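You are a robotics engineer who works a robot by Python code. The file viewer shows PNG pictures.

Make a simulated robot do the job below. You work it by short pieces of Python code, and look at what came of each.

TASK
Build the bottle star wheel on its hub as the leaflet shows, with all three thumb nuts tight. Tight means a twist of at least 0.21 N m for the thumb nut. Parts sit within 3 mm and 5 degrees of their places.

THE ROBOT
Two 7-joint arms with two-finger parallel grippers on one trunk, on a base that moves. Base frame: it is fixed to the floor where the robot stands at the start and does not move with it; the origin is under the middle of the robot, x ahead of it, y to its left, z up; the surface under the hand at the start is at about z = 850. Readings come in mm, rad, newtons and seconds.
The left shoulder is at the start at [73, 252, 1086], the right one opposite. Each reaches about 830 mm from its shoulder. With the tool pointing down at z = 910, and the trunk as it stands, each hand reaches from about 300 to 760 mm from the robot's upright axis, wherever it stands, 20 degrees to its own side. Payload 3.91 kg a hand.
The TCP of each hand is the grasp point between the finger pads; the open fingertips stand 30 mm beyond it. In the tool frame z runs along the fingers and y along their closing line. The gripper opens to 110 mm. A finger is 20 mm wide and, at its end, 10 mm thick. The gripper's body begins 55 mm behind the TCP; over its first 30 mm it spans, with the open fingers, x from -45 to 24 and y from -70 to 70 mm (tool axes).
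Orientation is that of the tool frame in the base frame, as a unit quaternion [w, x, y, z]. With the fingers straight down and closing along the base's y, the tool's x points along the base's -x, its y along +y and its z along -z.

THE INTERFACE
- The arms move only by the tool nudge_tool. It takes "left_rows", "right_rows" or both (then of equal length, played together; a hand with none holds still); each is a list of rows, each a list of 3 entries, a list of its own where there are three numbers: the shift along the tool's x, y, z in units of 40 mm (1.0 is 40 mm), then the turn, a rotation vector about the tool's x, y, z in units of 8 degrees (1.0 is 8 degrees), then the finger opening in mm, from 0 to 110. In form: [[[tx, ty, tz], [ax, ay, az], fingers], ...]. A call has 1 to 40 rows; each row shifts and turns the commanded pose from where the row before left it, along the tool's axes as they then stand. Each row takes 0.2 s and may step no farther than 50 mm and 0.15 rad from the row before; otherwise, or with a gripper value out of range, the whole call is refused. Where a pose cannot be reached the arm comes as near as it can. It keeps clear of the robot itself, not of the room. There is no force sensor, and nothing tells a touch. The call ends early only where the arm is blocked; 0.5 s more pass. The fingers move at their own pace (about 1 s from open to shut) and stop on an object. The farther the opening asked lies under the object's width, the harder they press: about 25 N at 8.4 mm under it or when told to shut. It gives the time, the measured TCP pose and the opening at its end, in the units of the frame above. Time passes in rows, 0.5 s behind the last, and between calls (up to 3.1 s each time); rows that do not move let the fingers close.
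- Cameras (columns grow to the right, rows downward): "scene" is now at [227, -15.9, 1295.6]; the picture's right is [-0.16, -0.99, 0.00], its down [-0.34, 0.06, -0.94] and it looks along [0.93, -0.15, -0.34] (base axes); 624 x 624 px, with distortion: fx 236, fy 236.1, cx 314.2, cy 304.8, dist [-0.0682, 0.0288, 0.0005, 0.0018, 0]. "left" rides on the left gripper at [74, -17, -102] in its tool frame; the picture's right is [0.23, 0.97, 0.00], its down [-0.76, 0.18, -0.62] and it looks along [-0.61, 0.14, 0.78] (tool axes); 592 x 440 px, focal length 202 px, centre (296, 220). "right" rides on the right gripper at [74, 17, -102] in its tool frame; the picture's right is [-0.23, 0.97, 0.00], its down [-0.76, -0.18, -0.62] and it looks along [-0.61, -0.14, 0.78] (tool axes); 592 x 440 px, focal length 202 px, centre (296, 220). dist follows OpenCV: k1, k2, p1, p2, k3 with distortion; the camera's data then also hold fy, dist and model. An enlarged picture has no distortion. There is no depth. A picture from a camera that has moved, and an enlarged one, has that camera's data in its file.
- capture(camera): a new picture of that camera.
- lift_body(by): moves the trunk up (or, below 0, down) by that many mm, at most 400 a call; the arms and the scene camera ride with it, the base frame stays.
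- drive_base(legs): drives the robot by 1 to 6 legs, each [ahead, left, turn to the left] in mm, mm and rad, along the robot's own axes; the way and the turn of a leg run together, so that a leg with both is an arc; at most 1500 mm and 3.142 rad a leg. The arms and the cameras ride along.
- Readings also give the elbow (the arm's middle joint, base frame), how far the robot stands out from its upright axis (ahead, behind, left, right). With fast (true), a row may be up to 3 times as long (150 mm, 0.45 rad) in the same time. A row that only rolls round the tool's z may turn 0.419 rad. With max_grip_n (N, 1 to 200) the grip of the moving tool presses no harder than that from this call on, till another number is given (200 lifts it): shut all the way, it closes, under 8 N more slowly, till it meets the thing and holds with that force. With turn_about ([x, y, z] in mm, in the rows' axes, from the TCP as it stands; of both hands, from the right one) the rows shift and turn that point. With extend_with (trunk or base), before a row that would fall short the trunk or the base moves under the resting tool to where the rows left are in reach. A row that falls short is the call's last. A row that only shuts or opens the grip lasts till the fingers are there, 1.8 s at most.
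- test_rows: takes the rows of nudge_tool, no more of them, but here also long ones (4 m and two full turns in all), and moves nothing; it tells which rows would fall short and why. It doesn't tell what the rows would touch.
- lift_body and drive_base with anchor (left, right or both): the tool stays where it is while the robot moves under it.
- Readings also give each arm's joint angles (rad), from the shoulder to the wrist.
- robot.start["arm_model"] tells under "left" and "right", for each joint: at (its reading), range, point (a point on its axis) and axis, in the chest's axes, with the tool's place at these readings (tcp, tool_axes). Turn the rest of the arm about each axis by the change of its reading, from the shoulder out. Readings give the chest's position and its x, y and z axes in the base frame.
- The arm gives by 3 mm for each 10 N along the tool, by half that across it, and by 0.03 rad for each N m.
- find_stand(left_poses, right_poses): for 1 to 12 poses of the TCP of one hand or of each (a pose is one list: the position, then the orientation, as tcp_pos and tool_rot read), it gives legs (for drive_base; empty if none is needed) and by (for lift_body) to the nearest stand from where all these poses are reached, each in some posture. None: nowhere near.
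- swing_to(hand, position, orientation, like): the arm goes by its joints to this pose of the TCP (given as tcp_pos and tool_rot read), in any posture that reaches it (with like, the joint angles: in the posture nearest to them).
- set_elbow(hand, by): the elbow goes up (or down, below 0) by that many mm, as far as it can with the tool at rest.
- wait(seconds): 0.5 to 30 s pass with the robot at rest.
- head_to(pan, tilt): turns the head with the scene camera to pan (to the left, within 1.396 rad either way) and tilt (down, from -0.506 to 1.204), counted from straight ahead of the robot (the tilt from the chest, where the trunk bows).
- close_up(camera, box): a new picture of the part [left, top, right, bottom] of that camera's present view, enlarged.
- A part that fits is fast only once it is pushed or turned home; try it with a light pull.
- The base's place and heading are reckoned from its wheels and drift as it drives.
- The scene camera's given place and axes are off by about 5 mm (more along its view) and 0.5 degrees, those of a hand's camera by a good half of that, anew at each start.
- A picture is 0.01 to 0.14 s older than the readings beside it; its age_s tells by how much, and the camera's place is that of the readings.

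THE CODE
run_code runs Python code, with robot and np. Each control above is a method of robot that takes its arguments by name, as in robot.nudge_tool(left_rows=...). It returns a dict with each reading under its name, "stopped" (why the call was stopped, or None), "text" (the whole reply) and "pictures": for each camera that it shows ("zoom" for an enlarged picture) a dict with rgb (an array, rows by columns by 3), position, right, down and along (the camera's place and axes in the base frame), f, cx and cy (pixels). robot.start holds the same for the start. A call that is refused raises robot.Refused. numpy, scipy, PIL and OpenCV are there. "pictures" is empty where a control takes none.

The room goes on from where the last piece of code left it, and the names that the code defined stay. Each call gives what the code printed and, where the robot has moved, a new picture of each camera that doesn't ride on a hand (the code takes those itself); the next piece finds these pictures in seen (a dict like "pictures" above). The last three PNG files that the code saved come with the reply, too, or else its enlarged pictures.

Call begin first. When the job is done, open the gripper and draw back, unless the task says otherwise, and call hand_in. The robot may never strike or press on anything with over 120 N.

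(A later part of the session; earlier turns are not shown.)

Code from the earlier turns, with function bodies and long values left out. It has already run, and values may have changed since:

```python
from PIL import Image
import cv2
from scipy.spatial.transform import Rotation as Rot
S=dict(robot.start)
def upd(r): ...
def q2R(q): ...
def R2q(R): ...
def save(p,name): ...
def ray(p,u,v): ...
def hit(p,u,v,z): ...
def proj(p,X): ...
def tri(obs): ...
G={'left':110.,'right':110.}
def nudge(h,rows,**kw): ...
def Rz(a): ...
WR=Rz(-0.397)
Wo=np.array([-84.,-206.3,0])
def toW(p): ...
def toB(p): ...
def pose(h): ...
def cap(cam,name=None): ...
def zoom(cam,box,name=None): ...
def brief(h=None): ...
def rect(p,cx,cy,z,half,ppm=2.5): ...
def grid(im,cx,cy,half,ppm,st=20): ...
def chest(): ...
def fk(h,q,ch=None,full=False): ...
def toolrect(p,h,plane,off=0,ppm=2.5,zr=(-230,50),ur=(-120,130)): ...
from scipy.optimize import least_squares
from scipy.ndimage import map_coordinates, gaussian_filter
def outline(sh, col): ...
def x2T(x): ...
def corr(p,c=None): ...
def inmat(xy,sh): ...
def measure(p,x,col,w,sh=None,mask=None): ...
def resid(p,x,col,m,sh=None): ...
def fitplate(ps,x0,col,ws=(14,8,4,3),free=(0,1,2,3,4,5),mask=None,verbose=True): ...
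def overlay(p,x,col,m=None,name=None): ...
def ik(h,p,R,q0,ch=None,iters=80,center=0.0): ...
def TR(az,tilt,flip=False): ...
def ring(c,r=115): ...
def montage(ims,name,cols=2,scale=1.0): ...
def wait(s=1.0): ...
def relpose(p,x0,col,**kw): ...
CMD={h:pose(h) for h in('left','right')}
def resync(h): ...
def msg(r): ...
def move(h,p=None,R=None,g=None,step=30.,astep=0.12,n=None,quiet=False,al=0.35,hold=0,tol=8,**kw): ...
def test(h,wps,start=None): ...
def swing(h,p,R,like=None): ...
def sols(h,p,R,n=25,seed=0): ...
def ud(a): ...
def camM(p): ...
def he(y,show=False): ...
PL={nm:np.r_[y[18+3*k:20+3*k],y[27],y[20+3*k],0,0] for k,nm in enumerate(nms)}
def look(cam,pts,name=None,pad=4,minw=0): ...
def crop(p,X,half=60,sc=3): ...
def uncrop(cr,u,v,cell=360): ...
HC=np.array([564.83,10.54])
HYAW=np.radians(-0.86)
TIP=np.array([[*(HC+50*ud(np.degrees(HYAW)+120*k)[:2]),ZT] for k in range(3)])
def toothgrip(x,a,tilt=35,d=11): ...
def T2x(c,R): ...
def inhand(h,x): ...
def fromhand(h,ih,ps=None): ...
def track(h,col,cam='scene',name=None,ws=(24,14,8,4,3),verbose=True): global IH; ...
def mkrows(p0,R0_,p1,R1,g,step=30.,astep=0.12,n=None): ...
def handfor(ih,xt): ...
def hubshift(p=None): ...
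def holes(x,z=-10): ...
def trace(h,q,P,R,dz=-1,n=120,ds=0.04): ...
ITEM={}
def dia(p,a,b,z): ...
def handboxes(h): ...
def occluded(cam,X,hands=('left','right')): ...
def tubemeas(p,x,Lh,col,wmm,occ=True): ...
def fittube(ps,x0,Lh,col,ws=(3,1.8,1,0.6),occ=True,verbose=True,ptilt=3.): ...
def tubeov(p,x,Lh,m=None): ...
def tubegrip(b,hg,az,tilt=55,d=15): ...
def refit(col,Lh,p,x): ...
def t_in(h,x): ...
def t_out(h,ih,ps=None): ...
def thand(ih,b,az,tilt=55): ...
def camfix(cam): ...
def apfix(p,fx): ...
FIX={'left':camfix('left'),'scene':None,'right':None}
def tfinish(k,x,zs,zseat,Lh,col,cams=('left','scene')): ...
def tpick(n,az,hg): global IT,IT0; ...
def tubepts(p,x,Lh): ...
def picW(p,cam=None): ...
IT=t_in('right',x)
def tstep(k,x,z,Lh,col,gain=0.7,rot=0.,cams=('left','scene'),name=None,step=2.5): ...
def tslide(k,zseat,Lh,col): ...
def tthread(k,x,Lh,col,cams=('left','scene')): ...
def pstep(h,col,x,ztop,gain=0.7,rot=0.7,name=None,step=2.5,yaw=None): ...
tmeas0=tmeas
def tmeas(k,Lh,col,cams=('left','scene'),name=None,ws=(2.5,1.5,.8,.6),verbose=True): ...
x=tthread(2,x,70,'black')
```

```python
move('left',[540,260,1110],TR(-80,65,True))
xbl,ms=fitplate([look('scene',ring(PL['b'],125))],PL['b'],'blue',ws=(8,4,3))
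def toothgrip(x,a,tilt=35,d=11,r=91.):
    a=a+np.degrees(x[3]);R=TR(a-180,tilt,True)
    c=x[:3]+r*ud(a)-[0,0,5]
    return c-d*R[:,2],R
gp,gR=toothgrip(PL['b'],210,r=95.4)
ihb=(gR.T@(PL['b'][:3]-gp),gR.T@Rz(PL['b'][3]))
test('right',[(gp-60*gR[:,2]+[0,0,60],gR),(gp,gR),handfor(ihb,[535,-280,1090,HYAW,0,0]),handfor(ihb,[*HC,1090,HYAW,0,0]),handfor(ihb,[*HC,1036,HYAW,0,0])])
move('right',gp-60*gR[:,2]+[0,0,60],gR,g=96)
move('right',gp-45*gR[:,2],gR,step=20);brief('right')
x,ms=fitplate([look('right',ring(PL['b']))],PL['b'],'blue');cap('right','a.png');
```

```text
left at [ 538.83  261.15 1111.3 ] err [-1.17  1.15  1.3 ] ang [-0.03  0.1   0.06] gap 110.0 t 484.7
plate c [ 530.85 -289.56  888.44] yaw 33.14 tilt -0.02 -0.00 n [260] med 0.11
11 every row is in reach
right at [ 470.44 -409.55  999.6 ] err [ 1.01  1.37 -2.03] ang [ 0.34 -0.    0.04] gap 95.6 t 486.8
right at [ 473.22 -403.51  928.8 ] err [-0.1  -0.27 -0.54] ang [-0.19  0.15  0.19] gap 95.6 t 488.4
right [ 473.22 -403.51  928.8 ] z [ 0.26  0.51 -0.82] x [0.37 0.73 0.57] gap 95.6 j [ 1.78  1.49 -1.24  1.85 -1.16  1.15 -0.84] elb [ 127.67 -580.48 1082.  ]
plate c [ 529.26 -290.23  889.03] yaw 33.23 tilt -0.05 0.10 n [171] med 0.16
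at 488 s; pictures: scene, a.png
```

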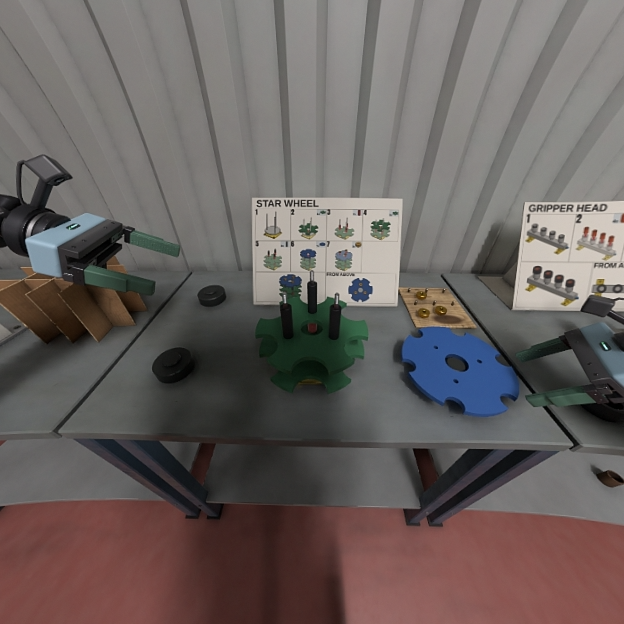

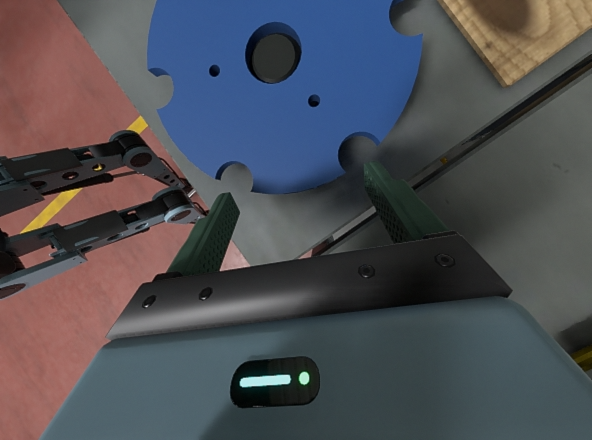

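```python
def fingerpos(h,x,a):
    c,Rp=x2T(x);P,R=pose(h);o=Rp.T@(P-c);d=Rp.T@R[:,2];s=(-5-o[2])/d[2];q=Rz(-np.radians(a))@(o+s*d)
    return q[0],q[1],s
move('right',gp-22*gR[:,2],gR,step=10)
x,ms=fitplate([look('right',ring(PL['b']))],PL['b'],'blue');print(fingerpos('right',x,210))
move('right',gp,gR,step=4)
for i in range(4):
    x,ms=fitplate([look('right',ring(PL['b']))],PL['b'],'blue',ws=(8,4,3));r_,l_,s_=fingerpos('right',x,210);print(r_,l_,s_)
    if abs(r_-95.5)<0.6 and abs(l_)<1: break
    a=210+np.degrees(x[3]);move('right',CMD['right'][0]+0.8*((95.5-r_)*ud(a)-l_*ud(a+90)),al=0,quiet=True)
cap('right','a.png');
```

```text
right at [ 480.6  -391.63  911.6 ] err [ 1.33 -0.16  1.1 ] ang [-0.12  0.07  0.18] gap 95.6 t 489.5
plate c [ 530.32 -288.98  889.31] yaw 33.23 tilt -0.03 0.10 n [171] med 0.14
(np.float64(95.09483493524539), np.float64(1.8129424950031383), np.float64(33.13006026757012))
right at [ 486.09 -380.66  891.9 ] err [ 1.11 -0.45 -0.58] ang [-0.19  0.15  0.19] gap 95.6 t 491.4
plate c [ 531.24 -289.94  888.45] yaw 33.13 tilt 0.04 0.01 n [165] med 0.15
95.427958209285 0.6854231686680906 10.352524391275509
at 491 s; pictures: scene, a.png
```

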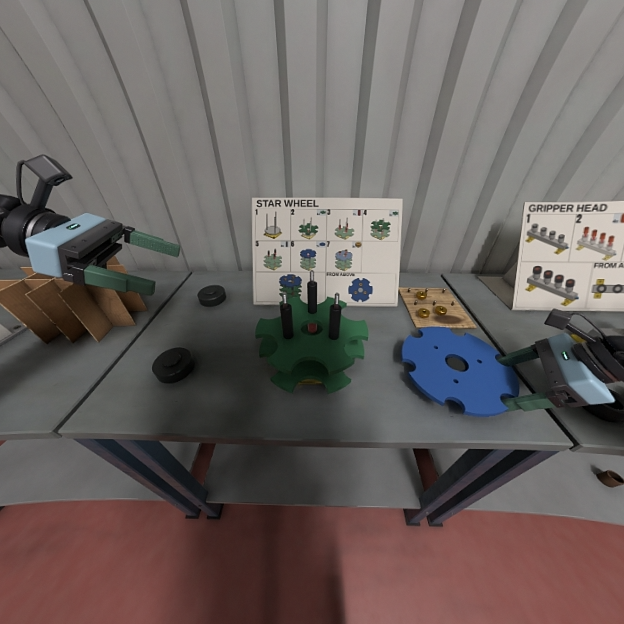

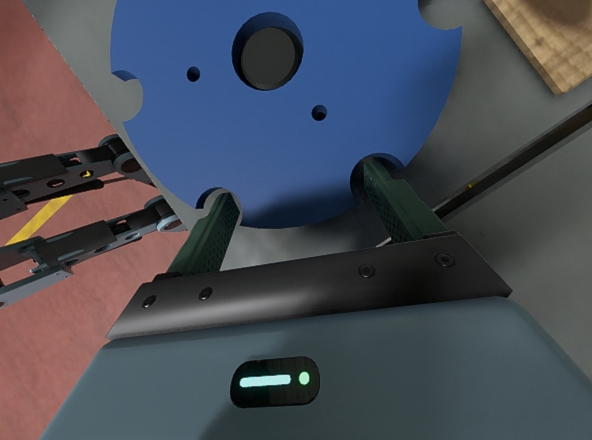

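```python
move('right',g=0,al=0,hold=2)
x,ms=fitplate([look('right',ring(PL['b']))],PL['b'],'blue');IH=inhand('right',x);print(fingerpos('right',x,210))
for dz in (4,4,4):
    move('right',CMD['right'][0]+[0,0,dz],al=0,step=2);x,p=track('right','blue',cam='right',name='a.png')
wait(3);x,p=track('right','blue',cam='right',name='a.png');print(fingerpos('right',x,210))
```

```text
right at [ 485.8 -381.   892. ] err [ 0.43 -0.63 -0.27] ang [-0.13  0.1   0.13] gap 79.7 t 492.6
plate c [ 531.55 -289.53  888.47] yaw 33.32 tilt 0.01 0.09 n [162] med 0.14
(np.float64(96.39446367006634), np.float64(0.19138254615468067), np.float64(10.305592295145415))
right at [ 486.24 -379.73  895.2 ] err [ 0.87  0.64 -1.07] ang [-0.38  0.21  0.08] gap 79.7 t 493.3
plate c [ 532.03 -288.26  891.01] yaw 33.29 tilt -0.37 0.25 n [161] med 0.12
   in-hand change [-0.07 -0.05  0.16] [ 0.   -0.13 -0.02] gap 79.7
right at [ 484.9  -380.94  899.5 ] err [-0.46 -0.57 -0.77] ang [ 0.23 -0.02 -0.08] gap 79.7 t 494.4
plate c [ 530.52 -289.46  896.25] yaw 33.33 tilt 0.13 0.15 n [163] med 0.14
   in-hand change [-0.21 -0.44  0.11] [ 0.17 -0.15 -0.13] gap 79.7
right at [ 484.32 -380.32  904.3 ] err [-1.05  0.05  0.03] ang [ 0.2  -0.05  0.02] gap 79.7 t 495.0
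plate c [ 529.83 -289.05  900.84] yaw 33.38 tilt -0.03 0.15 n [162] med 0.15
   in-hand change [-0.3   0.18  0.02] [-0.07 -0.13  0.02] gap 79.7
plate c [ 530.   -289.05  900.56] yaw 33.39 tilt -0.05 0.19 n [162] med 0.15
   in-hand change [-0.14  0.22  0.08] [-0.07 -0.08 -0.02] gap 79.7
(np.float64(96.03810640111392), np.float64(0.03140037071127751), np.float64(10.18470845574228))
at 498 s; pictures: scene, a.png
```

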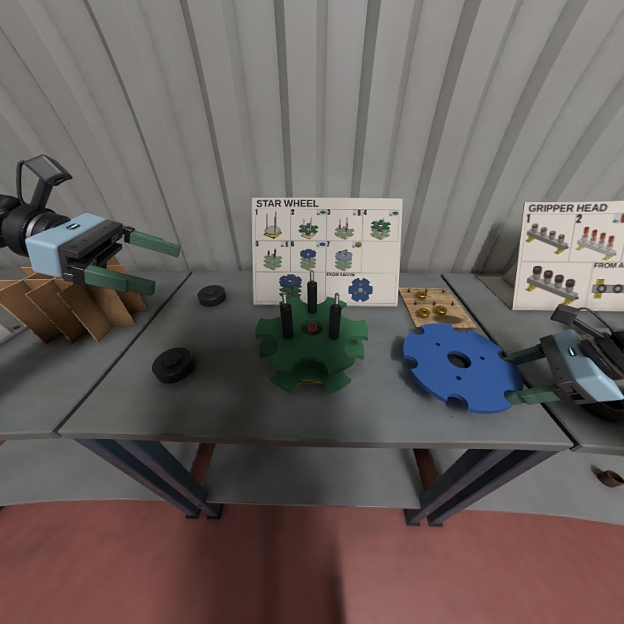

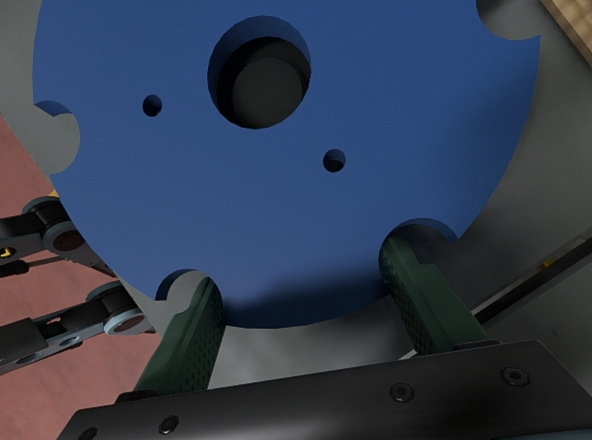

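```python
move('right',CMD['right'][0]+[0,0,30],step=8);x,p=track('right','blue',cam='right')
move('right',*handfor(IH,[540,-270,1092,np.radians(5),0,0]),step=14,astep=0.03);x,p=track('right','blue',cam='right')
move('right',*handfor(IH,[*HC,1088,HYAW,0,0]),step=16);x,p=track('right','blue')
move('right',*handfor(IH,[*HC,1072,HYAW,0,0]),step=5);x,p=track('right','blue',name='a.png');brief('right')
```

```text
right at [ 485.43 -379.09  934.6 ] err [0.07 1.28 0.33] ang [0.28 0.03 0.05] gap 79.7 t 499.5
plate c [ 530.91 -287.99  930.97] yaw 33.35 tilt -0.06 0.27 n [167] med 0.17
   in-hand change [-0.13 -0.12  0.02] [ 0.04 -0.05  0.06] gap 79.7
right at [ 456.17 -329.99 1095.4 ] err [-0.53 -1.42  0.08] ang [0.14 0.04 0.02] gap 79.7 t 503.7
plate c [ 539.62 -271.02 1092.33] yaw 5.07 tilt 0.32 0.03 n [164] med 0.21
   in-hand change [ 0.37 -0.19  0.07] [0.14 0.11 0.05] gap 79.7
right at [ 477.41  -40.56 1091.9 ] err [ 1.68 -1.09  0.54] ang [ 0.23 -0.01 -0.25] gap 79.7 t 508.3
plate c [ 566.69    8.89 1086.83] yaw -1.22 tilt 0.00 -0.05 n [169] med 0.12
   in-hand change [-1.21  0.14  1.5 ] [-0.24 -0.08 -0.04] gap 79.7
right at [ 475.62  -39.9  1076.1 ] err [-0.25 -0.43 -1.05] ang [ 0.   -0.05 -0.36] gap 79.7 t 509.4
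plate c [ 564.85    9.11 1073.06] yaw -1.16 tilt -0.00 0.01 n [173] med 0.15
   in-hand change [ 0.97  0.36 -1.8 ] [ 0.05 -0.05 -0.03] gap 79.7
right [ 475.62  -39.9  1076.1 ] z [ 0.51  0.28 -0.82] x [0.72 0.39 0.58] gap 79.7 j [ 2.23  0.5  -1.23  2.09 -1.82  1.58  1.06] elb [ 375.82 -384.82 1133.2 ]
at 509 s; pictures: scene, a.png
```

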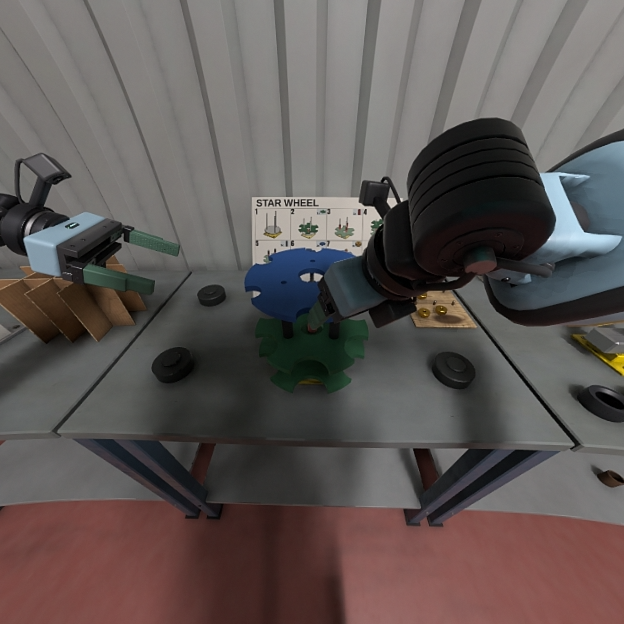

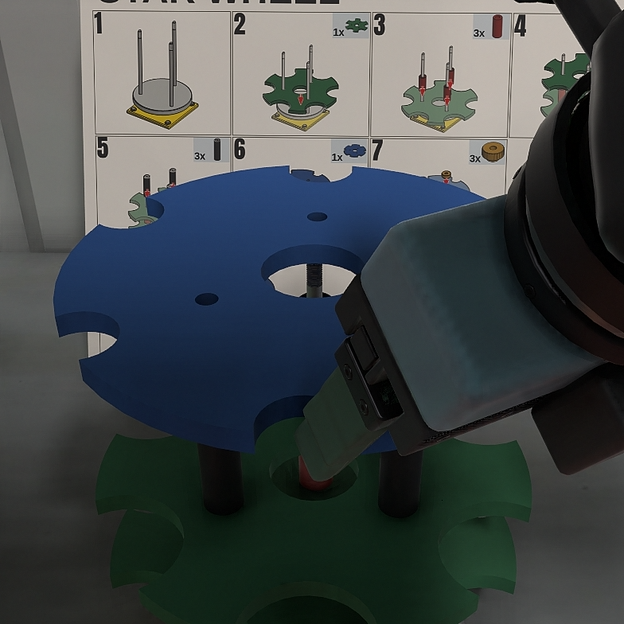

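```python
x=pstep('right','blue',x,1068.5)
for i in range(7):
    x=pstep('right','blue',x,1066.2)
    if np.linalg.norm(x[:2]-HC)<0.7 and x[2]<1067.5: break
else: raise RuntimeError('not centred')
for zt in (1061,1056,1048):
    x=pstep('right','blue',x,zt,gain=0.3,rot=0,name='a.png')
    if np.degrees(np.abs(x[4:]).max())>1.2 or x[2]-zt>2.5: print('tilted');break
cap('right','b.png');
```

```text
off [0.33 0.43] top 1069.1 yaw 0.21 tilt [ 0.28 -0.02] hand err [ 0.21 -0.94  0.78] gap 79.7
off [0.39 0.68] top 1066.0 yaw 0.22 tilt [-0.01 -0.04] hand err [ 0.7  -0.17 -0.83] gap 79.7
off [0.14 0.03] top 1065.9 yaw -0.30 tilt [-0.27 -0.07] hand err [-0.11 -0.13 -1.  ] gap 79.7
off [ 0.89 -0.04] top 1061.5 yaw -0.31 tilt [-0.21 -0.13] hand err [ 1.    0.44 -0.03] gap 79.7
off [0.25 0.05] top 1055.7 yaw -0.30 tilt [-0.25 -0.05] hand err [ 1.49 -0.35 -0.98] gap 79.7
off [ 0.04 -0.61] top 1047.3 yaw -0.30 tilt [-0.27 -0.07] hand err [ 1.21  0.5  -1.35] gap 79.7
at 515 s; pictures: scene, a.png, b.png
```

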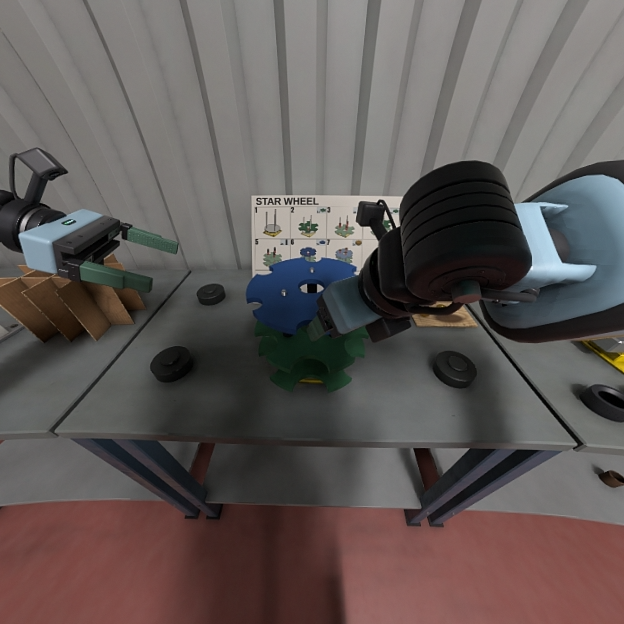

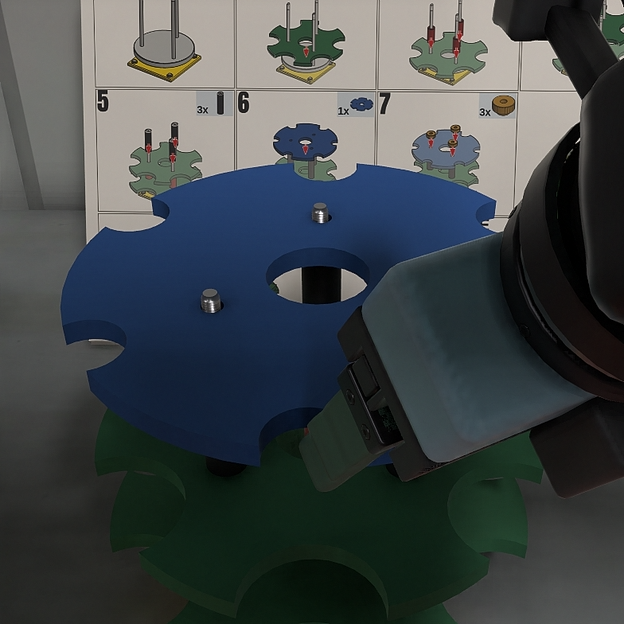

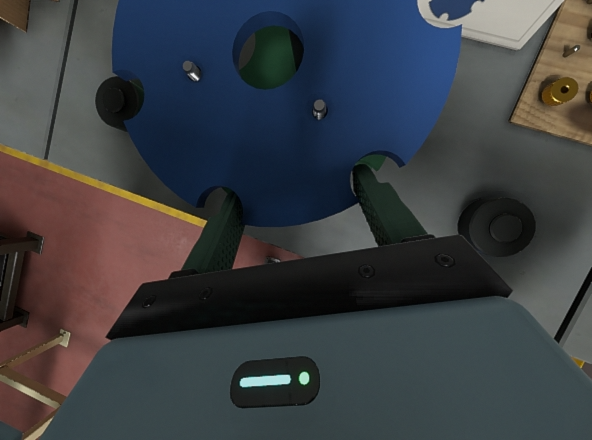

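```python
for zt in (1040,1035.2):
    x=pstep('right','blue',x,zt,gain=0.5,rot=0.5)
move('right',g=95,al=0,hold=2)
P,R=CMD['right'];move('right',P-55*R[:,2],step=8)
move('right',[470,-220,1140],TR(30,35,True))
X3,ms=fitplate([look('scene',ring([*HC,1036],125),'a.png')],[*HC,1036,HYAW,0,0],'blue',ws=(6,4,3))
for nm,p in(('n0',[713.7,-292,892]),('n2',[796,-316,892]),('back',[614.8,9.8,1085]),('left',[540.5,54.2,1085]),('right',[539.2,-32.4,1085])):
    q,e=ik('right',np.array(p,float),TR(0,0,True),S['right_joint angles'],iters=150,center=0.15);print(nm,q,e)
    q,e=ik('left',np.array(p,float),TR(0,0,True),S['left_joint angles'],iters=150,center=0.15);print('   L',q,e)
```

```text
off [ 0.55 -0.76] top 1039.5 yaw -0.23 tilt [-0.16 -0.28] hand err [ 0.22 -1.34 -1.46] gap 79.7
off [0.22 0.06] top 1036.2 yaw -0.18 tilt [ 0.08 -0.02] hand err [ 1.47 -0.75 -0.7 ] gap 79.7
right at [ 476.27  -39.63 1039.4 ] err [ 1.52 -0.62 -0.7 ] ang [-0.1   0.   -0.16] gap 94.7 t 517.6
right at [ 447.84  -53.83 1085.4 ] err [0.69 0.72 0.33] ang [-0.1   0.   -0.16] gap 94.7 t 519.8
right at [ 470.1  -219.94 1141.  ] err [0.1  0.06 1.  ] ang [ 0.28 -0.12  0.14] gap 94.7 t 521.9
plate c [ 565.16   10.77 1035.48] yaw -0.99 tilt -0.03 -0.01 n [252] med 0.12
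n0 [ 2.1   0.18 -1.54  0.24 -1.6   1.57  0.06] 0.007123500703656267
   L [ 2.11 -0.4  -1.71  0.07 -1.37  1.5   0.81] 302.26808175668833
n2 [ 2.09  0.25 -1.47  0.33 -1.7   1.56  0.08] 83.71709535611916
   L [ 2.12 -0.27 -1.73  0.34 -1.31  1.43  0.94] 342.7147943225783
back [ 2.44 -0.15 -1.56  0.58 -1.36  1.83  0.75] 7.53775085181319e-13
   L [ 2.45 -0.08 -1.57  0.67 -1.34  1.82  0.78] 2.490068649204403e-13
left [ 2.49 -0.06 -1.56  1.01 -1.24  1.76  1.1 ] 5.11560049851911e-13
   L [ 2.48  0.25 -1.55  1.32 -1.24  1.77  1.1 ] 2.9370496859856884e-13
right [ 2.48  0.21 -1.55  1.28 -1.24  1.76  1.11] 8.745528924376054e-13
   L [ 2.49  0.   -1.56  1.08 -1.24  1.76  1.11] 3.2702071041618745e-13
at 522 s; pictures: scene, a.png
```

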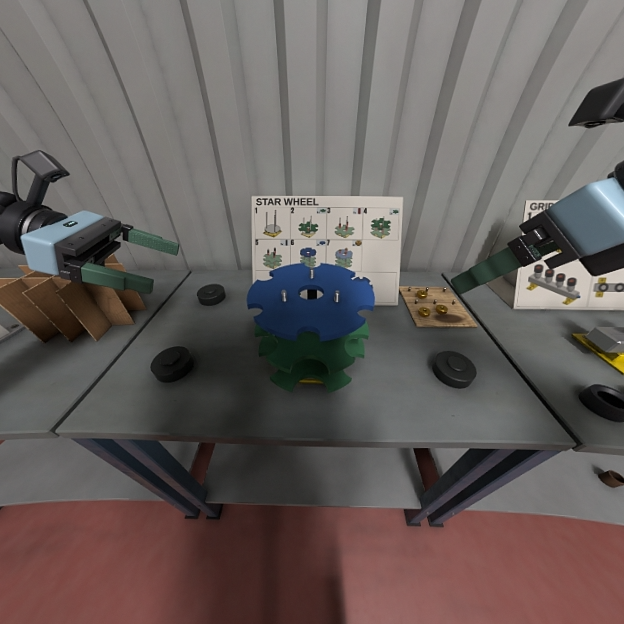

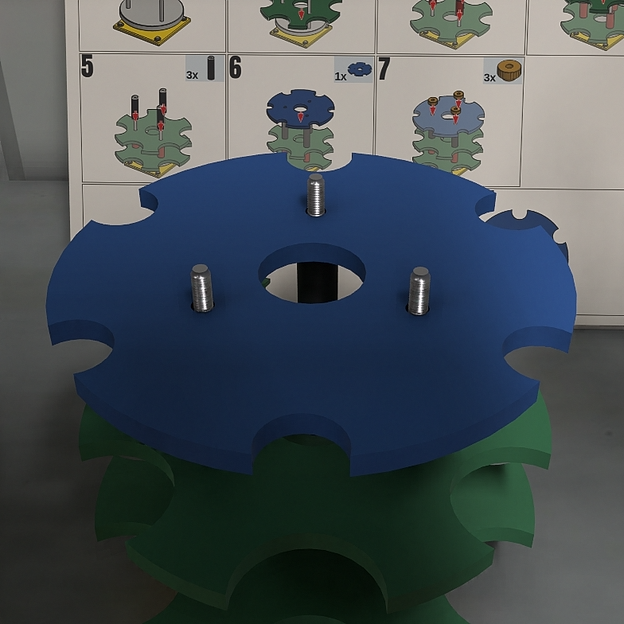

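```python
move('left',[420,230,1120],TR(-90,45,True));F1=corr(cap('left','a.png'))
move('left',[420,330,1060],TR(-110,60,True));F2=corr(cap('left','b.png'))
def ps(p,R): return [float(v) for v in toB(p)]+R2q(WR@R)
r=robot.find_stand(right_poses=[ps([796,-316,892],TR(0,0,True)),ps([796,-316,940],TR(0,0,True)),ps([540,54,1095],TR(0,0,True)),ps([615,10,1095],TR(0,0,True))]);print(r['text'])
```

```text
left at [ 420.79  229.23 1118.9 ] err [ 0.79 -0.77 -1.1 ] ang [ 0.12 -0.2   0.07] gap 110.0 t 523.6
left at [ 421.99  330.36 1060.5 ] err [1.99 0.36 0.5 ] ang [-0.13  0.17 -0.05] gap 110.0 t 525.3
legs: [[225.0, 0.0, 0.0]]
by: 0.0
at 525 s; pictures: scene, a.png, b.png
```

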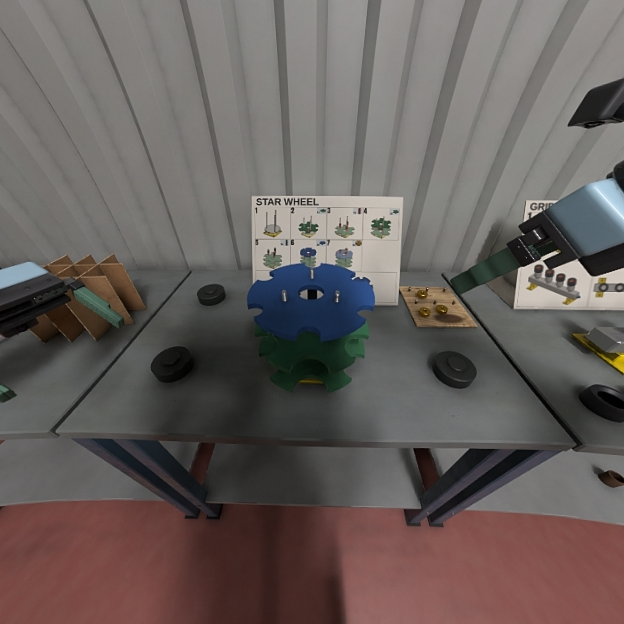

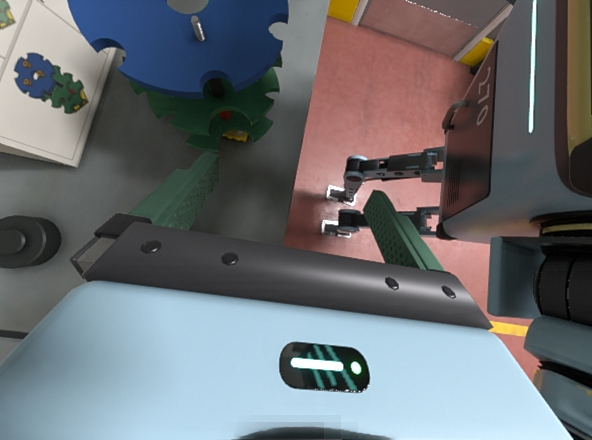

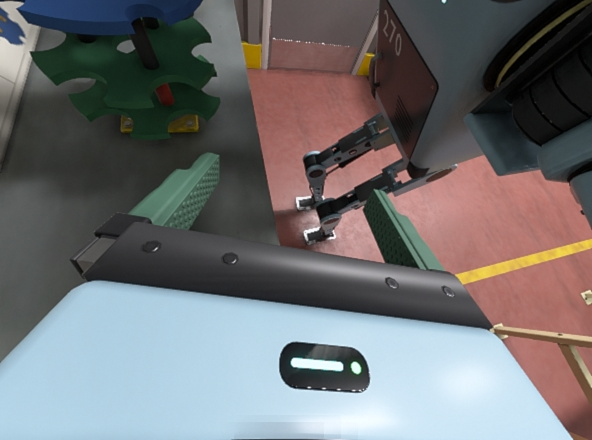

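```python
print('toe',hit(F1,323,227,0),hit(F2,305,238,0),'knee',tri([(F1,347,162),(F2,306,159)]),tri([(F1,339,218),(F2,317,209)]))
print('chest',tri([(F1,442,228),(F2,409,173)]),tri([(F1,446,125),(F2,372,75)]))
print('edge',hit(F1,283,245,849),hit(F2,276,240,849))
ch=chest()
for dx,dy in((130,-30),(150,-30)):
  for dz in(0,60):
    c2=(ch[0]+[dx,dy,dz],ch[1]);print(dx,dy,dz)
    for nm,p in(('n2',[796,-316,892]),('back',[614.8,9.8,1090]),('left',[540.5,54.2,1090]),('right',[539.2,-32.4,1090])):
        q,e=ik('right',np.array(p,float),TR(0,0,True),S['right_joint angles'],ch=c2,iters=100,center=0.15);print('  ',nm,q,round(e,1))
```

```text
toe [ 87.45 111.89   0.  ] [ 93.17 113.3    0.  ] knee (array([ 164.28, -107.67,  495.75]), [5.082247184315999, 5.082247184315926]) (array([170.84, 121.47, 496.21]), [1.4872706715401687, 1.4872706715401864])
chest (array([-62.12, 131.42, 722.19]), [2.529160425345985, 2.529160425345953]) (array([104.83, -51.94, 886.17]), [1.1147992486726384, 1.1147992486726157])
edge [399.8  256.24 849.  ] [405.64 297.81 849.  ]
130 -30 0
   n2 [ 2.11  0.52 -1.58  0.97 -1.57  1.56  0.44] 0.0
   back [ 2.52  0.07 -1.53  1.33 -1.19  1.73  1.3 ] 0.0
   left [ 2.56 -0.01 -1.48  1.48 -1.13  1.69  1.53] 0.0
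   right [ 2.54  0.25 -1.46  1.73 -1.12  1.71  1.53] 0.0
130 -30 60
   n2 [ 2.01  0.51 -1.58  0.94 -1.61  1.47  0.43] 0.0
   back [ 2.42  0.1  -1.56  1.44 -1.27  1.65  1.35] 0.0
   left [ 2.46  0.01 -1.54  1.58 -1.22  1.6   1.58] 0.0
   right [ 2.44  0.27 -1.51  1.83 -1.23  1.63  1.58] 0.0
150 -30 0
   n2 [ 2.1   0.6  -1.57  1.12 -1.57  1.57  0.52] 0.0
   back [ 2.53  0.09 -1.51  1.42 -1.17  1.72  1.37] 0.0
   left [ 2.57  0.   -1.47  1.54 -1.11  1.67  1.59] 0.0
   right [ 2.54  0.26 -1.44  1.79 -1.1   1.7   1.59] 0.0
150 -30 60
   n2 [ 2.    0.59 -1.57  1.09 -1.62  1.47  0.51] 0.0
   back [ 2.43  0.11 -1.56  1.52 -1.26  1.64  1.42] 0.0
   left [ 2.47  0.01 -1.53  1.64 -1.21  1.59  1.64] 0.0
   right [ 2.45  0.27 -1.5   1.89 -1.21  1.62  1.64] 0.0
at 525 s; pictures: none, as the robot has not moved
```

```python
move('left',[420,300,1130],TR(-90,55,True))
X3=fitplate([look('scene',ring(X3,125))],X3,'blue',ws=(6,4,3))[0]
r=upd(robot.drive_base(legs=[[150,-20,0]]));print(msg(r),r['stopped'],S['robot x, y, heading'])
upd(robot.head_to(pan=0,tilt=0.8));wait(1)
def register(xref,col,ws=(40,24,14,8,4,3)):
    global WR,Wo
    x,ms=fitplate([look('scene',ring(xref,135),'a.png')],xref,col,ws=ws)
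    dR=Rz(x[3]-xref[3]);t=np.r_[(x[:3]-dR@xref[:3])[:2],0]
    if np.linalg.norm(x[:2]-xref[:2])>30: raise RuntimeError('bad fit')
    Wo=Wo+WR@t;WR=WR@dR
    for h in CMD: resync(h)
    return fitplate([look('scene',ring(xref,125),'a.png')],xref,col,ws=(6,4,3))[0]
x=register(X3,'blue');brief()
```

```text
left at [ 419.4   300.32 1128.3 ] err [-0.6   0.32 -1.7 ] ang [-0.11  0.08 -0.2 ] gap 110.0 t 527.0
plate c [ 565.08   10.73 1035.71] yaw -0.99 tilt -0.03 -0.02 n [251] med 0.12
 None [47.4, -276.6, -0.401]
plate c [ 564.83    9.63 1035.56] yaw -1.10 tilt 0.03 0.01 n [237] med 0.11
plate c [ 565.06   10.72 1035.57] yaw -1.01 tilt 0.01 0.01 n [239] med 0.12
left [ 565.8   280.07 1127.9 ] z [-0.   -0.82 -0.57] x [-0.   -0.57  0.82] gap 110.0 j [ 2.18  1.37 -1.18  1.87 -0.62  1.43 -0.9 ] elb [ 314.96  553.07 1104.5 ]
right [ 615.78 -238.32 1141.2 ] z [ 0.5   0.29 -0.82] x [0.71 0.41 0.58] gap 94.7 j [ 2.27  0.99 -1.03  2.1  -1.5   1.6   0.63] elb [ 417.89 -534.   1130.3 ]
at 531 s; pictures: scene, a.png
```

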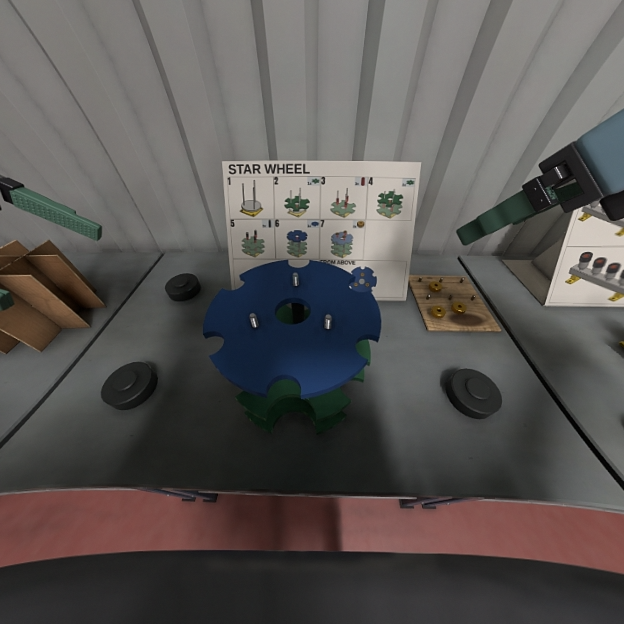

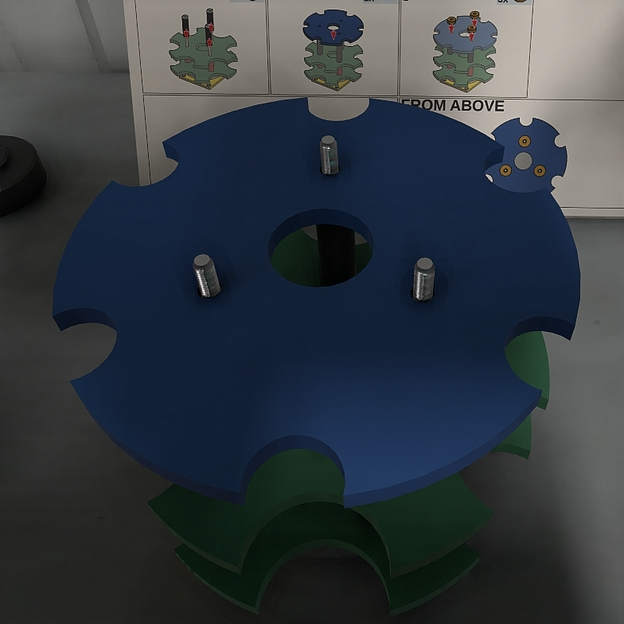

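```python
test('right',[([700,-330,1060],TR(0,20,True)),([790,-320,960],TR(0,0,True)),([796,-316,893],TR(0,0,True))])
move('right',[700,-330,1060],TR(0,20,True),g=60);move('right',[770,-320,960],TR(0,0,True));brief('right')
NP=np.array([ITEM['n0'],ITEM['n1'],ITEM['n2']]);NP[:,2]=875.7
N1=look('right',NP,'a.png',pad=30);N2=look('scene',NP,'b.png',pad=12);cap('right','c.png');
```

```text
5 every row is in reach
right at [ 700.25 -331.09 1059.9 ] err [ 0.25 -1.09 -0.1 ] ang [ 0.06  0.03 -0.09] gap 59.8 t 532.6
right at [ 771.63 -321.51  959.8 ] err [ 1.63 -1.51 -0.2 ] ang [-0.02  0.11 -0.1 ] gap 59.8 t 534.4
right [ 771.63 -321.51  959.8 ] z [-0. -0. -1.] x [ 1. -0. -0.] gap 59.8 j [ 2.09  0.66 -1.33  1.23 -1.66  1.78  0.55] elb [ 500.42 -455.59 1089.1 ]
at 534 s; pictures: scene, a.png, b.png, c.png
```

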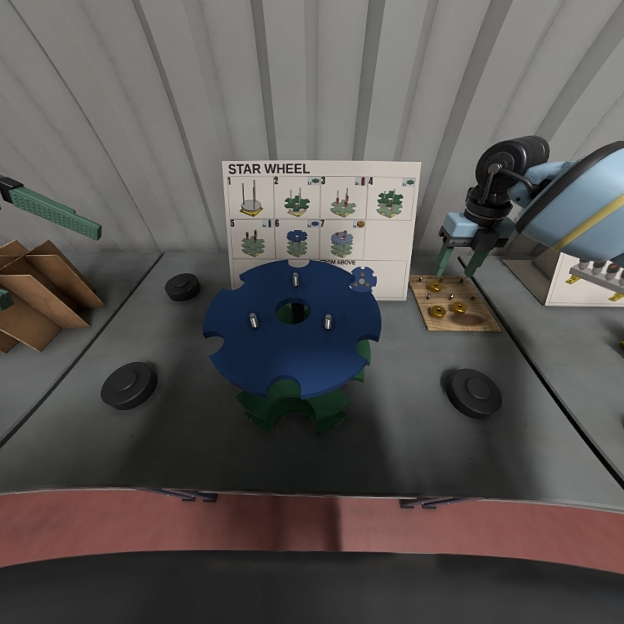

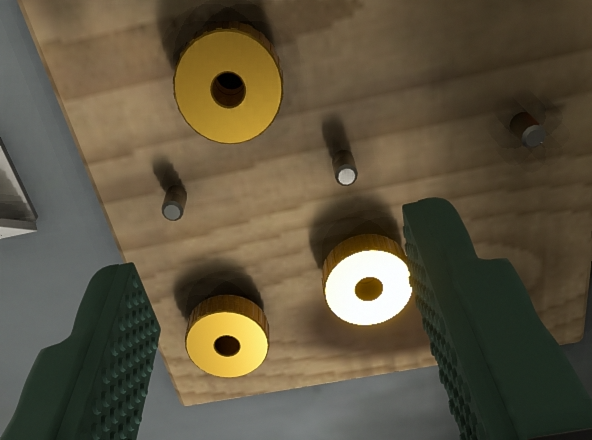

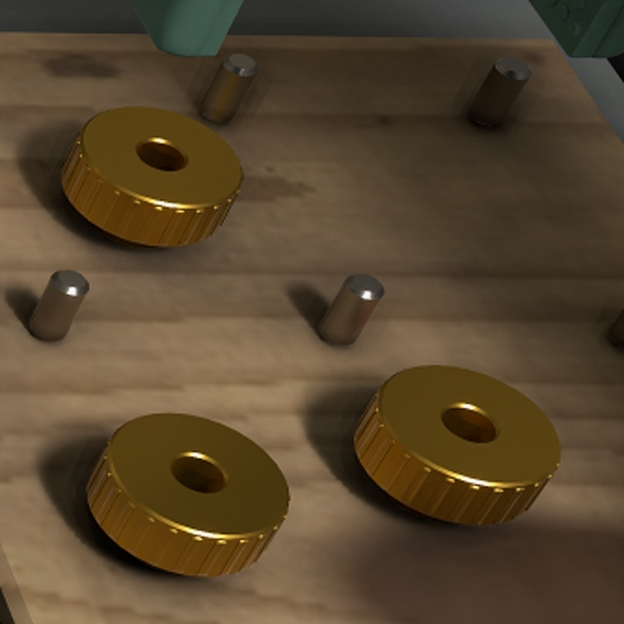

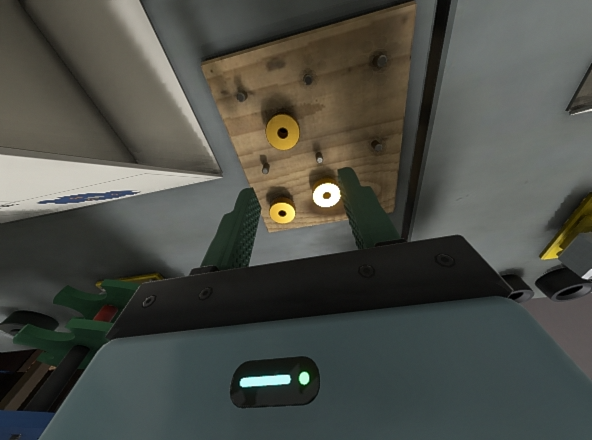

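```python
NUT={}
for n,a,b in(('n0',(227.5,345.5),(199,472)),('n1',(369,289),(470,423)),('n2',(228.5,90),(162,154))):
    X,e=tri([(N1,*a),(N2,*b)]);NUT[n]=X;print(n,X,np.round(e,2))
z=NUT['n2'][2];print('OD',dia(N1,(174,89),(283,89),z),'bore',dia(N1,(211,90),(246,90),z))
def sidez(p,u,v,c,r):
    o,d=ray(p,u,v);f=o[:2]-c[:2];A=d[:2]@d[:2];B=2*f@d[:2];C=f@f-r*r;s=(-B-np.sqrt(B*B-4*A*C))/(2*A);return (o+s*d)[2]
print('head top/bottom',sidez(N2,465,490,NUT['n1'],15),sidez(N2,455,523,NUT['n1'],15))
for k in range(3):
    P=np.r_[TIP[k,:2],1085]
    test('right',[([700,-250,1120],TR(0,0,True)),(np.r_[TIP[k,:2],1120],TR(60,0,True)),(P,TR(150,0,True)),(P,TR(235,0,True)),(P,TR(140,0,True)),(P,TR(40,0,True)),(P,TR(-70,0,True))])
```

```text
n0 [ 713.88 -291.69  875.63] [0.03 0.03]
n1 [ 726.09 -344.39  875.51] [0.01 0.01]
n2 [ 798.34 -315.23  875.57] [0.18 0.18]
OD 29.932662867583296 bore 9.620300624013414
head top/bottom 873.0169646573472 864.9458630441059
Traceback (most recent call last):
  File "code90", line 11, in <module>
    test('right',[([700,-250,1120],TR(0,0,True)),(np.r_[TIP[k,:2],1120],TR(60,0,True)),(P,TR(150,0,True)),(P,TR(235,0,True)),(P,TR(140,0,True)),(P,TR(40,0,True)),(P,TR(-70,0,True))])
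    ~~~~^^^^^^^^^^^^^^^^^^^^^^^^^^^^^^^^^^^^^^^^^^^^^^^^^^^^^^^^^^^^^^^^^^^^^^^^^^^^^^^^^^^^^^^^^^^^^^^^^^^^^^^^^^^^^^^^^^^^^^^^^^^^^^^^^^^^^^^^^^^^^^^^^^^^^^^^^^^^^^^^^^^^^^^^^^^^^^
  File "code22", line 26, in test
    r=robot.test_rows(**{h+'_rows':rows}); print(len(rows),r['text']);return r
Refused: the rows must be a list of 1 to 40 entries
at 534 s; pictures: none, as the robot has not moved
```

```python
def test(h,wps,start=None):
    p0,R0_=start or CMD[h];rows=[]
    for p,R in wps:
        p=np.array(p,float)
        rows+=mkrows(p0,R0_,p,R,G[h],n=2);p0,R0_=p,R
    r=robot.test_rows(**{h+'_rows':rows}); print(len(rows),r['text']);return r
for k in range(3):
    P=np.r_[TIP[k,:2],1085]
    test('right',[([700,-250,1120],TR(0,0,True)),(np.r_[TIP[k,:2],1120],TR(60,0,True)),(P,TR(150,0,True)),(P,TR(235,0,True)),(P,TR(140,0,True)),(P,TR(40,0,True)),(P,TR(-70,0,True))])
```

```text
14 every row is in reach
14 every row is in reach
14 every row is in reach
at 534 s; pictures: scene
```

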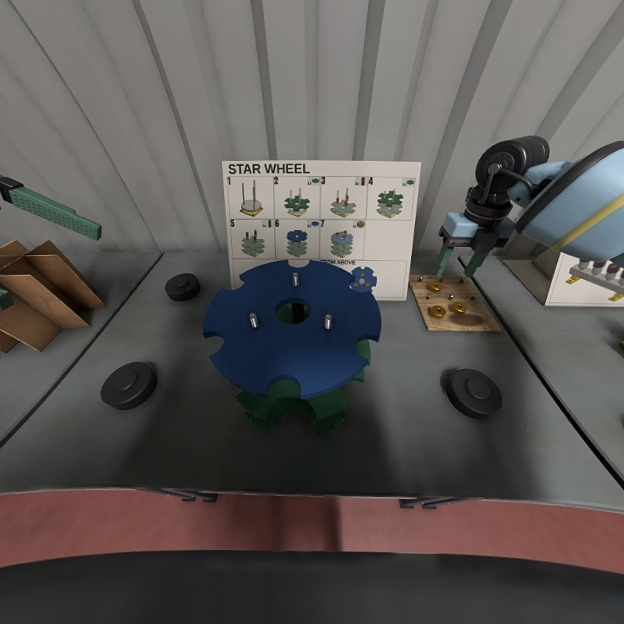

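```python
NH=16.8
def nutpts(p,x):
    r=15.;b=x[:3];R=Rot.from_rotvec([x[3],x[4],0]).as_matrix();o=R.T@(p['position']-b)
    d=np.hypot(o[0],o[1]);a0=np.arctan2(o[1],o[0]);da=np.arccos(min(0.99,r/d));P=[];N=[];T=[]
    for s in(-1,1):
        a=a0+s*da;n=np.array([np.cos(a),np.sin(a),0])
        for z in np.linspace(7.5,NH-1,6): P.append(r*n+[0,0,z]);N.append(n);T.append([0,0,1])
    for a in np.linspace(-1.25,1.25,20):
        n=np.array([np.cos(a0+a),np.sin(a0+a),0]);t=[-n[1],n[0],0]
        P.append((r-0.15)*n+[0,0,6.4]);N.append(n-[0,0,1]);T.append(t)
        P.append(-(r-0.25)*n+[0,0,NH-0.25]);N.append(-n+[0,0,1]);T.append(t)
    for a in np.arange(16)*np.pi/8:
        n=np.array([np.cos(a),np.sin(a),0]);P.append(4.7*n+[0,0,NH-0.2]);N.append(-n);T.append([-n[1],n[0],0])
    return np.array(P)@R.T+b,np.array(N)@R.T,np.array(T,float)@R.T
def nutmeas(p,x,wmm):
    X,N,T=nutpts(p,x);uv=proj(p,X);tv=proj(p,X+0.2*T)-uv
    nv=np.c_[tv[:,1],-tv[:,0]];nv/=np.linalg.norm(nv,axis=1)[:,None]
    nv*=np.sign(np.einsum('ij,ij->i',nv,proj(p,X+0.2*N)-uv))[:,None]
    ppm=p['f']/((x[:3]-p['position'])@p['along']);w=max(2.5,wmm*ppm)
    im=gaussian_filter(p['rgb'].astype(float),(0.9,0.9,0));H,W=im.shape[:2]
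    F=im[...,0]-im[...,2]+0.3*im[...,0]
    ss=np.arange(-w-2,w+2.01,0.25);U=uv[:,0,None]+nv[:,0,None]*ss;V=uv[:,1,None]+nv[:,1,None]*ss
    ok=(U.min(1)>1)&(U.max(1)<W-2)&(V.min(1)>1)&(V.max(1)<H-2)&~occluded(p['position'],X+0.6*N)
    pr=map_coordinates(F,[V-.5,U-.5],order=1,mode='nearest');g=pr[:,:-8]-pr[:,8:]
    s2=ss[4:-4];i=g.argmax(1);gm=g.max(1);ok&=(i>0)&(i<len(s2)-1)&(gm>3)
    wt=np.clip(g-0.6*gm[:,None],0,None)*(np.abs(s2[None]-s2[i][:,None])<2.5)
    d=(wt*s2).sum(1)/np.maximum(wt.sum(1),1e-9)
    return dict(ok=ok,uv=(uv+nv*d[:,None])[ok],nv=nv[ok],ppm=ppm)
def fitnut(cams,x0,ws=(3,1.8,1,0.6),name=None,verbose=True,ptilt=30.,pz=0.03):
    x0=np.array(x0,float);x=x0.copy()
    ps=[apfix(look(c,np.r_[ring(x0[:3]-[0,0,8],22),ring(x0[:3]+[0,0,20],22)],pad=4),FIX[c]) for c in cams]
    for w in ws:
        ms=[nutmeas(p,x,w) for p in ps]
        def f(y): return np.concatenate([np.einsum('ij,ij->i',proj(p,nutpts(p,y)[0][m['ok']])-m['uv'],m['nv'])/m['ppm'] for p,m in zip(ps,ms) if m['ok'].any()]+[(y-x0)*[.03,.03,pz,ptilt,ptilt]])
        s=least_squares(f,x,loss='cauchy',f_scale=max(0.12,w/6),x_scale=[1,1,1,.02,.02]);x=s.x
    if verbose: print('nut bottom',x[:3],'tilt',np.degrees(x[3:]),'n',[int(m['ok'].sum()) for m in ms],'med %.2f mm'%np.median(np.abs(s.fun)))
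    if name:
        ims=[]
        for p,m in zip(ps,ms):
            im=p['rgb'].copy()
            for u,v in proj(p,nutpts(p,x)[0]): cv2.circle(im,(int(u),int(v)),1,(255,0,255),-1)
            for u,v in m['uv']: cv2.circle(im,(int(u),int(v)),1,(0,255,255),-1)
            ims.append(im)
        montage(ims,name,cols=min(2,len(ims)))
    return x
nb=np.r_[NUT['n2'][:2],858.8,0,0];gR=TR(0,0,True)
move('right',[*nb[:2],925],gR,g=46,step=15)
x=fitnut(('right','scene'),nb);
move('right',[*nb[:2],893],gR,step=5)
x=fitnut(('right',),nb,name='a.png');print(t_in('right',x))
x=fitnut(('scene',),nb,name='b.png');print(t_in('right',x))
```

```text
right at [ 797.18 -315.95  924.9 ] err [-1.16 -0.73 -0.1 ] ang [-0.02  0.11  0.01] gap 45.7 t 535.5
nut bottom [ 797.34 -314.91  859.34] tilt [-0.08 -0.64] n [63, 64] med 0.20 mm
right at [ 797.95 -315.74  892.9 ] err [-0.39 -0.51 -0.1 ] ang [-0.02  0.11 -0.1 ] gap 45.7 t 537.8
nut bottom [ 799.18 -315.47  859.64] tilt [-0.07 -0.41] n [64] med 0.05 mm
(array([ 1.29, -0.28, 33.26]), array([-0.01, -0.  , -1.  ]))
nut bottom [ 795.05 -313.07  861.33] tilt [ 0.02 -0.12] n [56] med 0.06 mm
(array([-2.85, -2.67, 31.57]), array([-0.,  0., -1.]))
at 538 s; pictures: scene, a.png, b.png
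```

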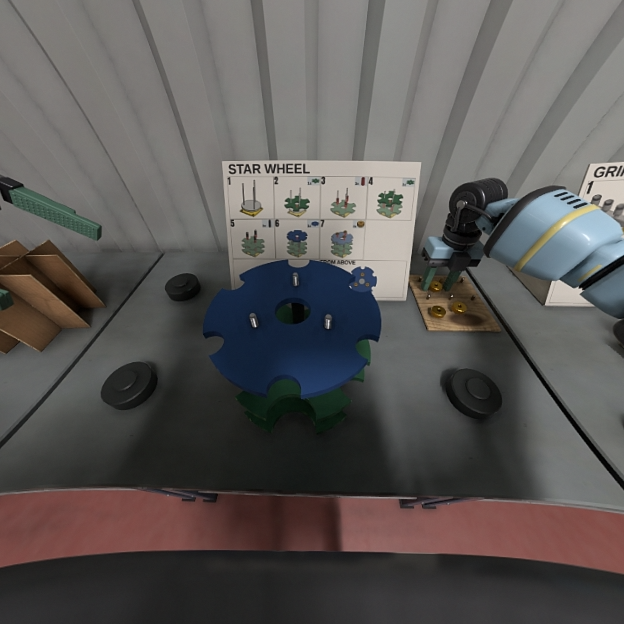

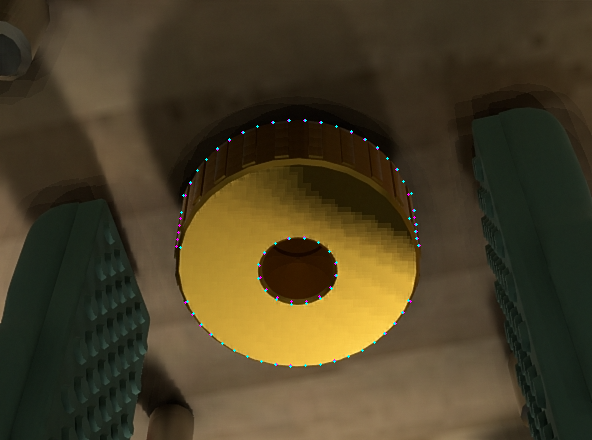

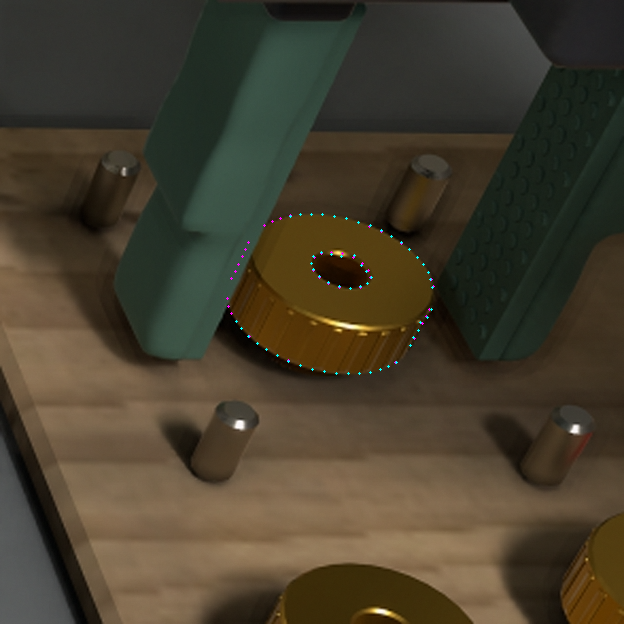

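```python
def nutgrab(nb):
    global IT
    for i in range(5):
        x=fitnut(('right',),nb,pz=2.,ptilt=300.,verbose=False);ih=t_in('right',x)[0];print(ih)
        if abs(ih[0])<0.45 and abs(ih[1])<1.0: break
        P,R=CMD['right'];move('right',P+R@np.r_[0.8*ih[:2],0],al=0,quiet=True)
    move('right',g=0,al=0,hold=2)
    if not 27<S['right_finger_gap']<31: raise RuntimeError('grip')
    x=fitnut(('right',),nb,pz=2.,ptilt=300.,verbose=False);IT=t_in('right',x);print(IT)
    move('right',CMD['right'][0]+[0,0,22],step=4,al=0)
    x=fitnut(('right',),t_out('right',IT),pz=2.,ptilt=300.,name='a.png');IT=t_in('right',x);print(IT)
nutgrab(nb)
move('right',[770,-325,1000]);move('right',[690,-280,1125],TR(60,0,True))
OBS=(np.array([585,215,1065.]),TR(-90,90,True))
test('left',[OBS]);move('left',*OBS);brief()
move('right',[*TIP[0,:2],1120],TR(140,0,True))
move('right',[*TIP[0,:2],1100],TR(225,0,True),astep=0.14);brief('right')
cap('left','b.png');
```

```text
[ 1.11 -0.32 33.44]
[ 0.09 -0.65 33.38]
right at [ 798.35 -315.13  893.6 ] err [-0.74  0.02  0.64] ang [ 0.01 -0.04 -0.07] gap 28.9 t 539.3
(array([-0.14, -0.18, 33.23]), array([-0.,  0., -1.]))
right at [ 799.69 -315.22  915.8 ] err [ 0.6  -0.07  0.84] ang [ 0.01 -0.04 -0.07] gap 28.9 t 541.1
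nut bottom [ 798.79 -315.06  881.53] tilt [ 0. -0.] n [46] med 0.08 mm
(array([-0.9 , -0.16, 34.27]), array([-0.,  0., -1.]))
right at [ 770.46 -325.16  999.7 ] err [ 0.46 -0.16 -0.3 ] ang [-0.01  0.07 -0.07] gap 28.9 t 542.8
right at [ 691.52 -281.81 1125.8 ] err [ 1.52 -1.81  0.8 ] ang [-0.09 -0.08  0.05] gap 28.9 t 545.3
2 every row is in reach
left at [ 585.18  214.77 1065.  ] err [ 0.18 -0.23  0.  ] ang [-0.   -0.   -0.21] gap 110.0 t 547.3
left [ 585.18  214.77 1065.  ] z [-0. -1. -0.] x [0. 0. 1.] gap 110.0 j [ 1.79  1.36 -1.26  1.97 -0.08  0.98 -1.55] elb [ 315.01  553.2  1065.5 ]
right [ 691.84 -281.79 1125.4 ] z [ 0. -0. -1.] x [ 0.5   0.87 -0.  ] gap 28.9 j [ 2.58  0.69 -1.61  1.42 -1.24  1.89 -0.28] elb [ 465.16 -461.55 1208.8 ]
right at [ 613.65    8.21 1120.2 ] err [-1.17 -1.58  0.2 ] ang [-0.13 -0.1   0.34] gap 28.9 t 550.5
right at [ 613.24   11.51 1100.6 ] err [-1.59  1.72  0.6 ] ang [ 0.25  0.03 -0.24] gap 28.9 t 554.0
right [ 613.24   11.51 1100.6 ] z [-0.  0. -1.] x [-0.71 -0.7  -0.  ] gap 28.9 j [ 2.47  0.1  -1.4   1.42 -1.24  1.81 -2.54] elb [ 529.26 -274.03 1204.8 ]
at 554 s; pictures: scene, a.png, b.png
```

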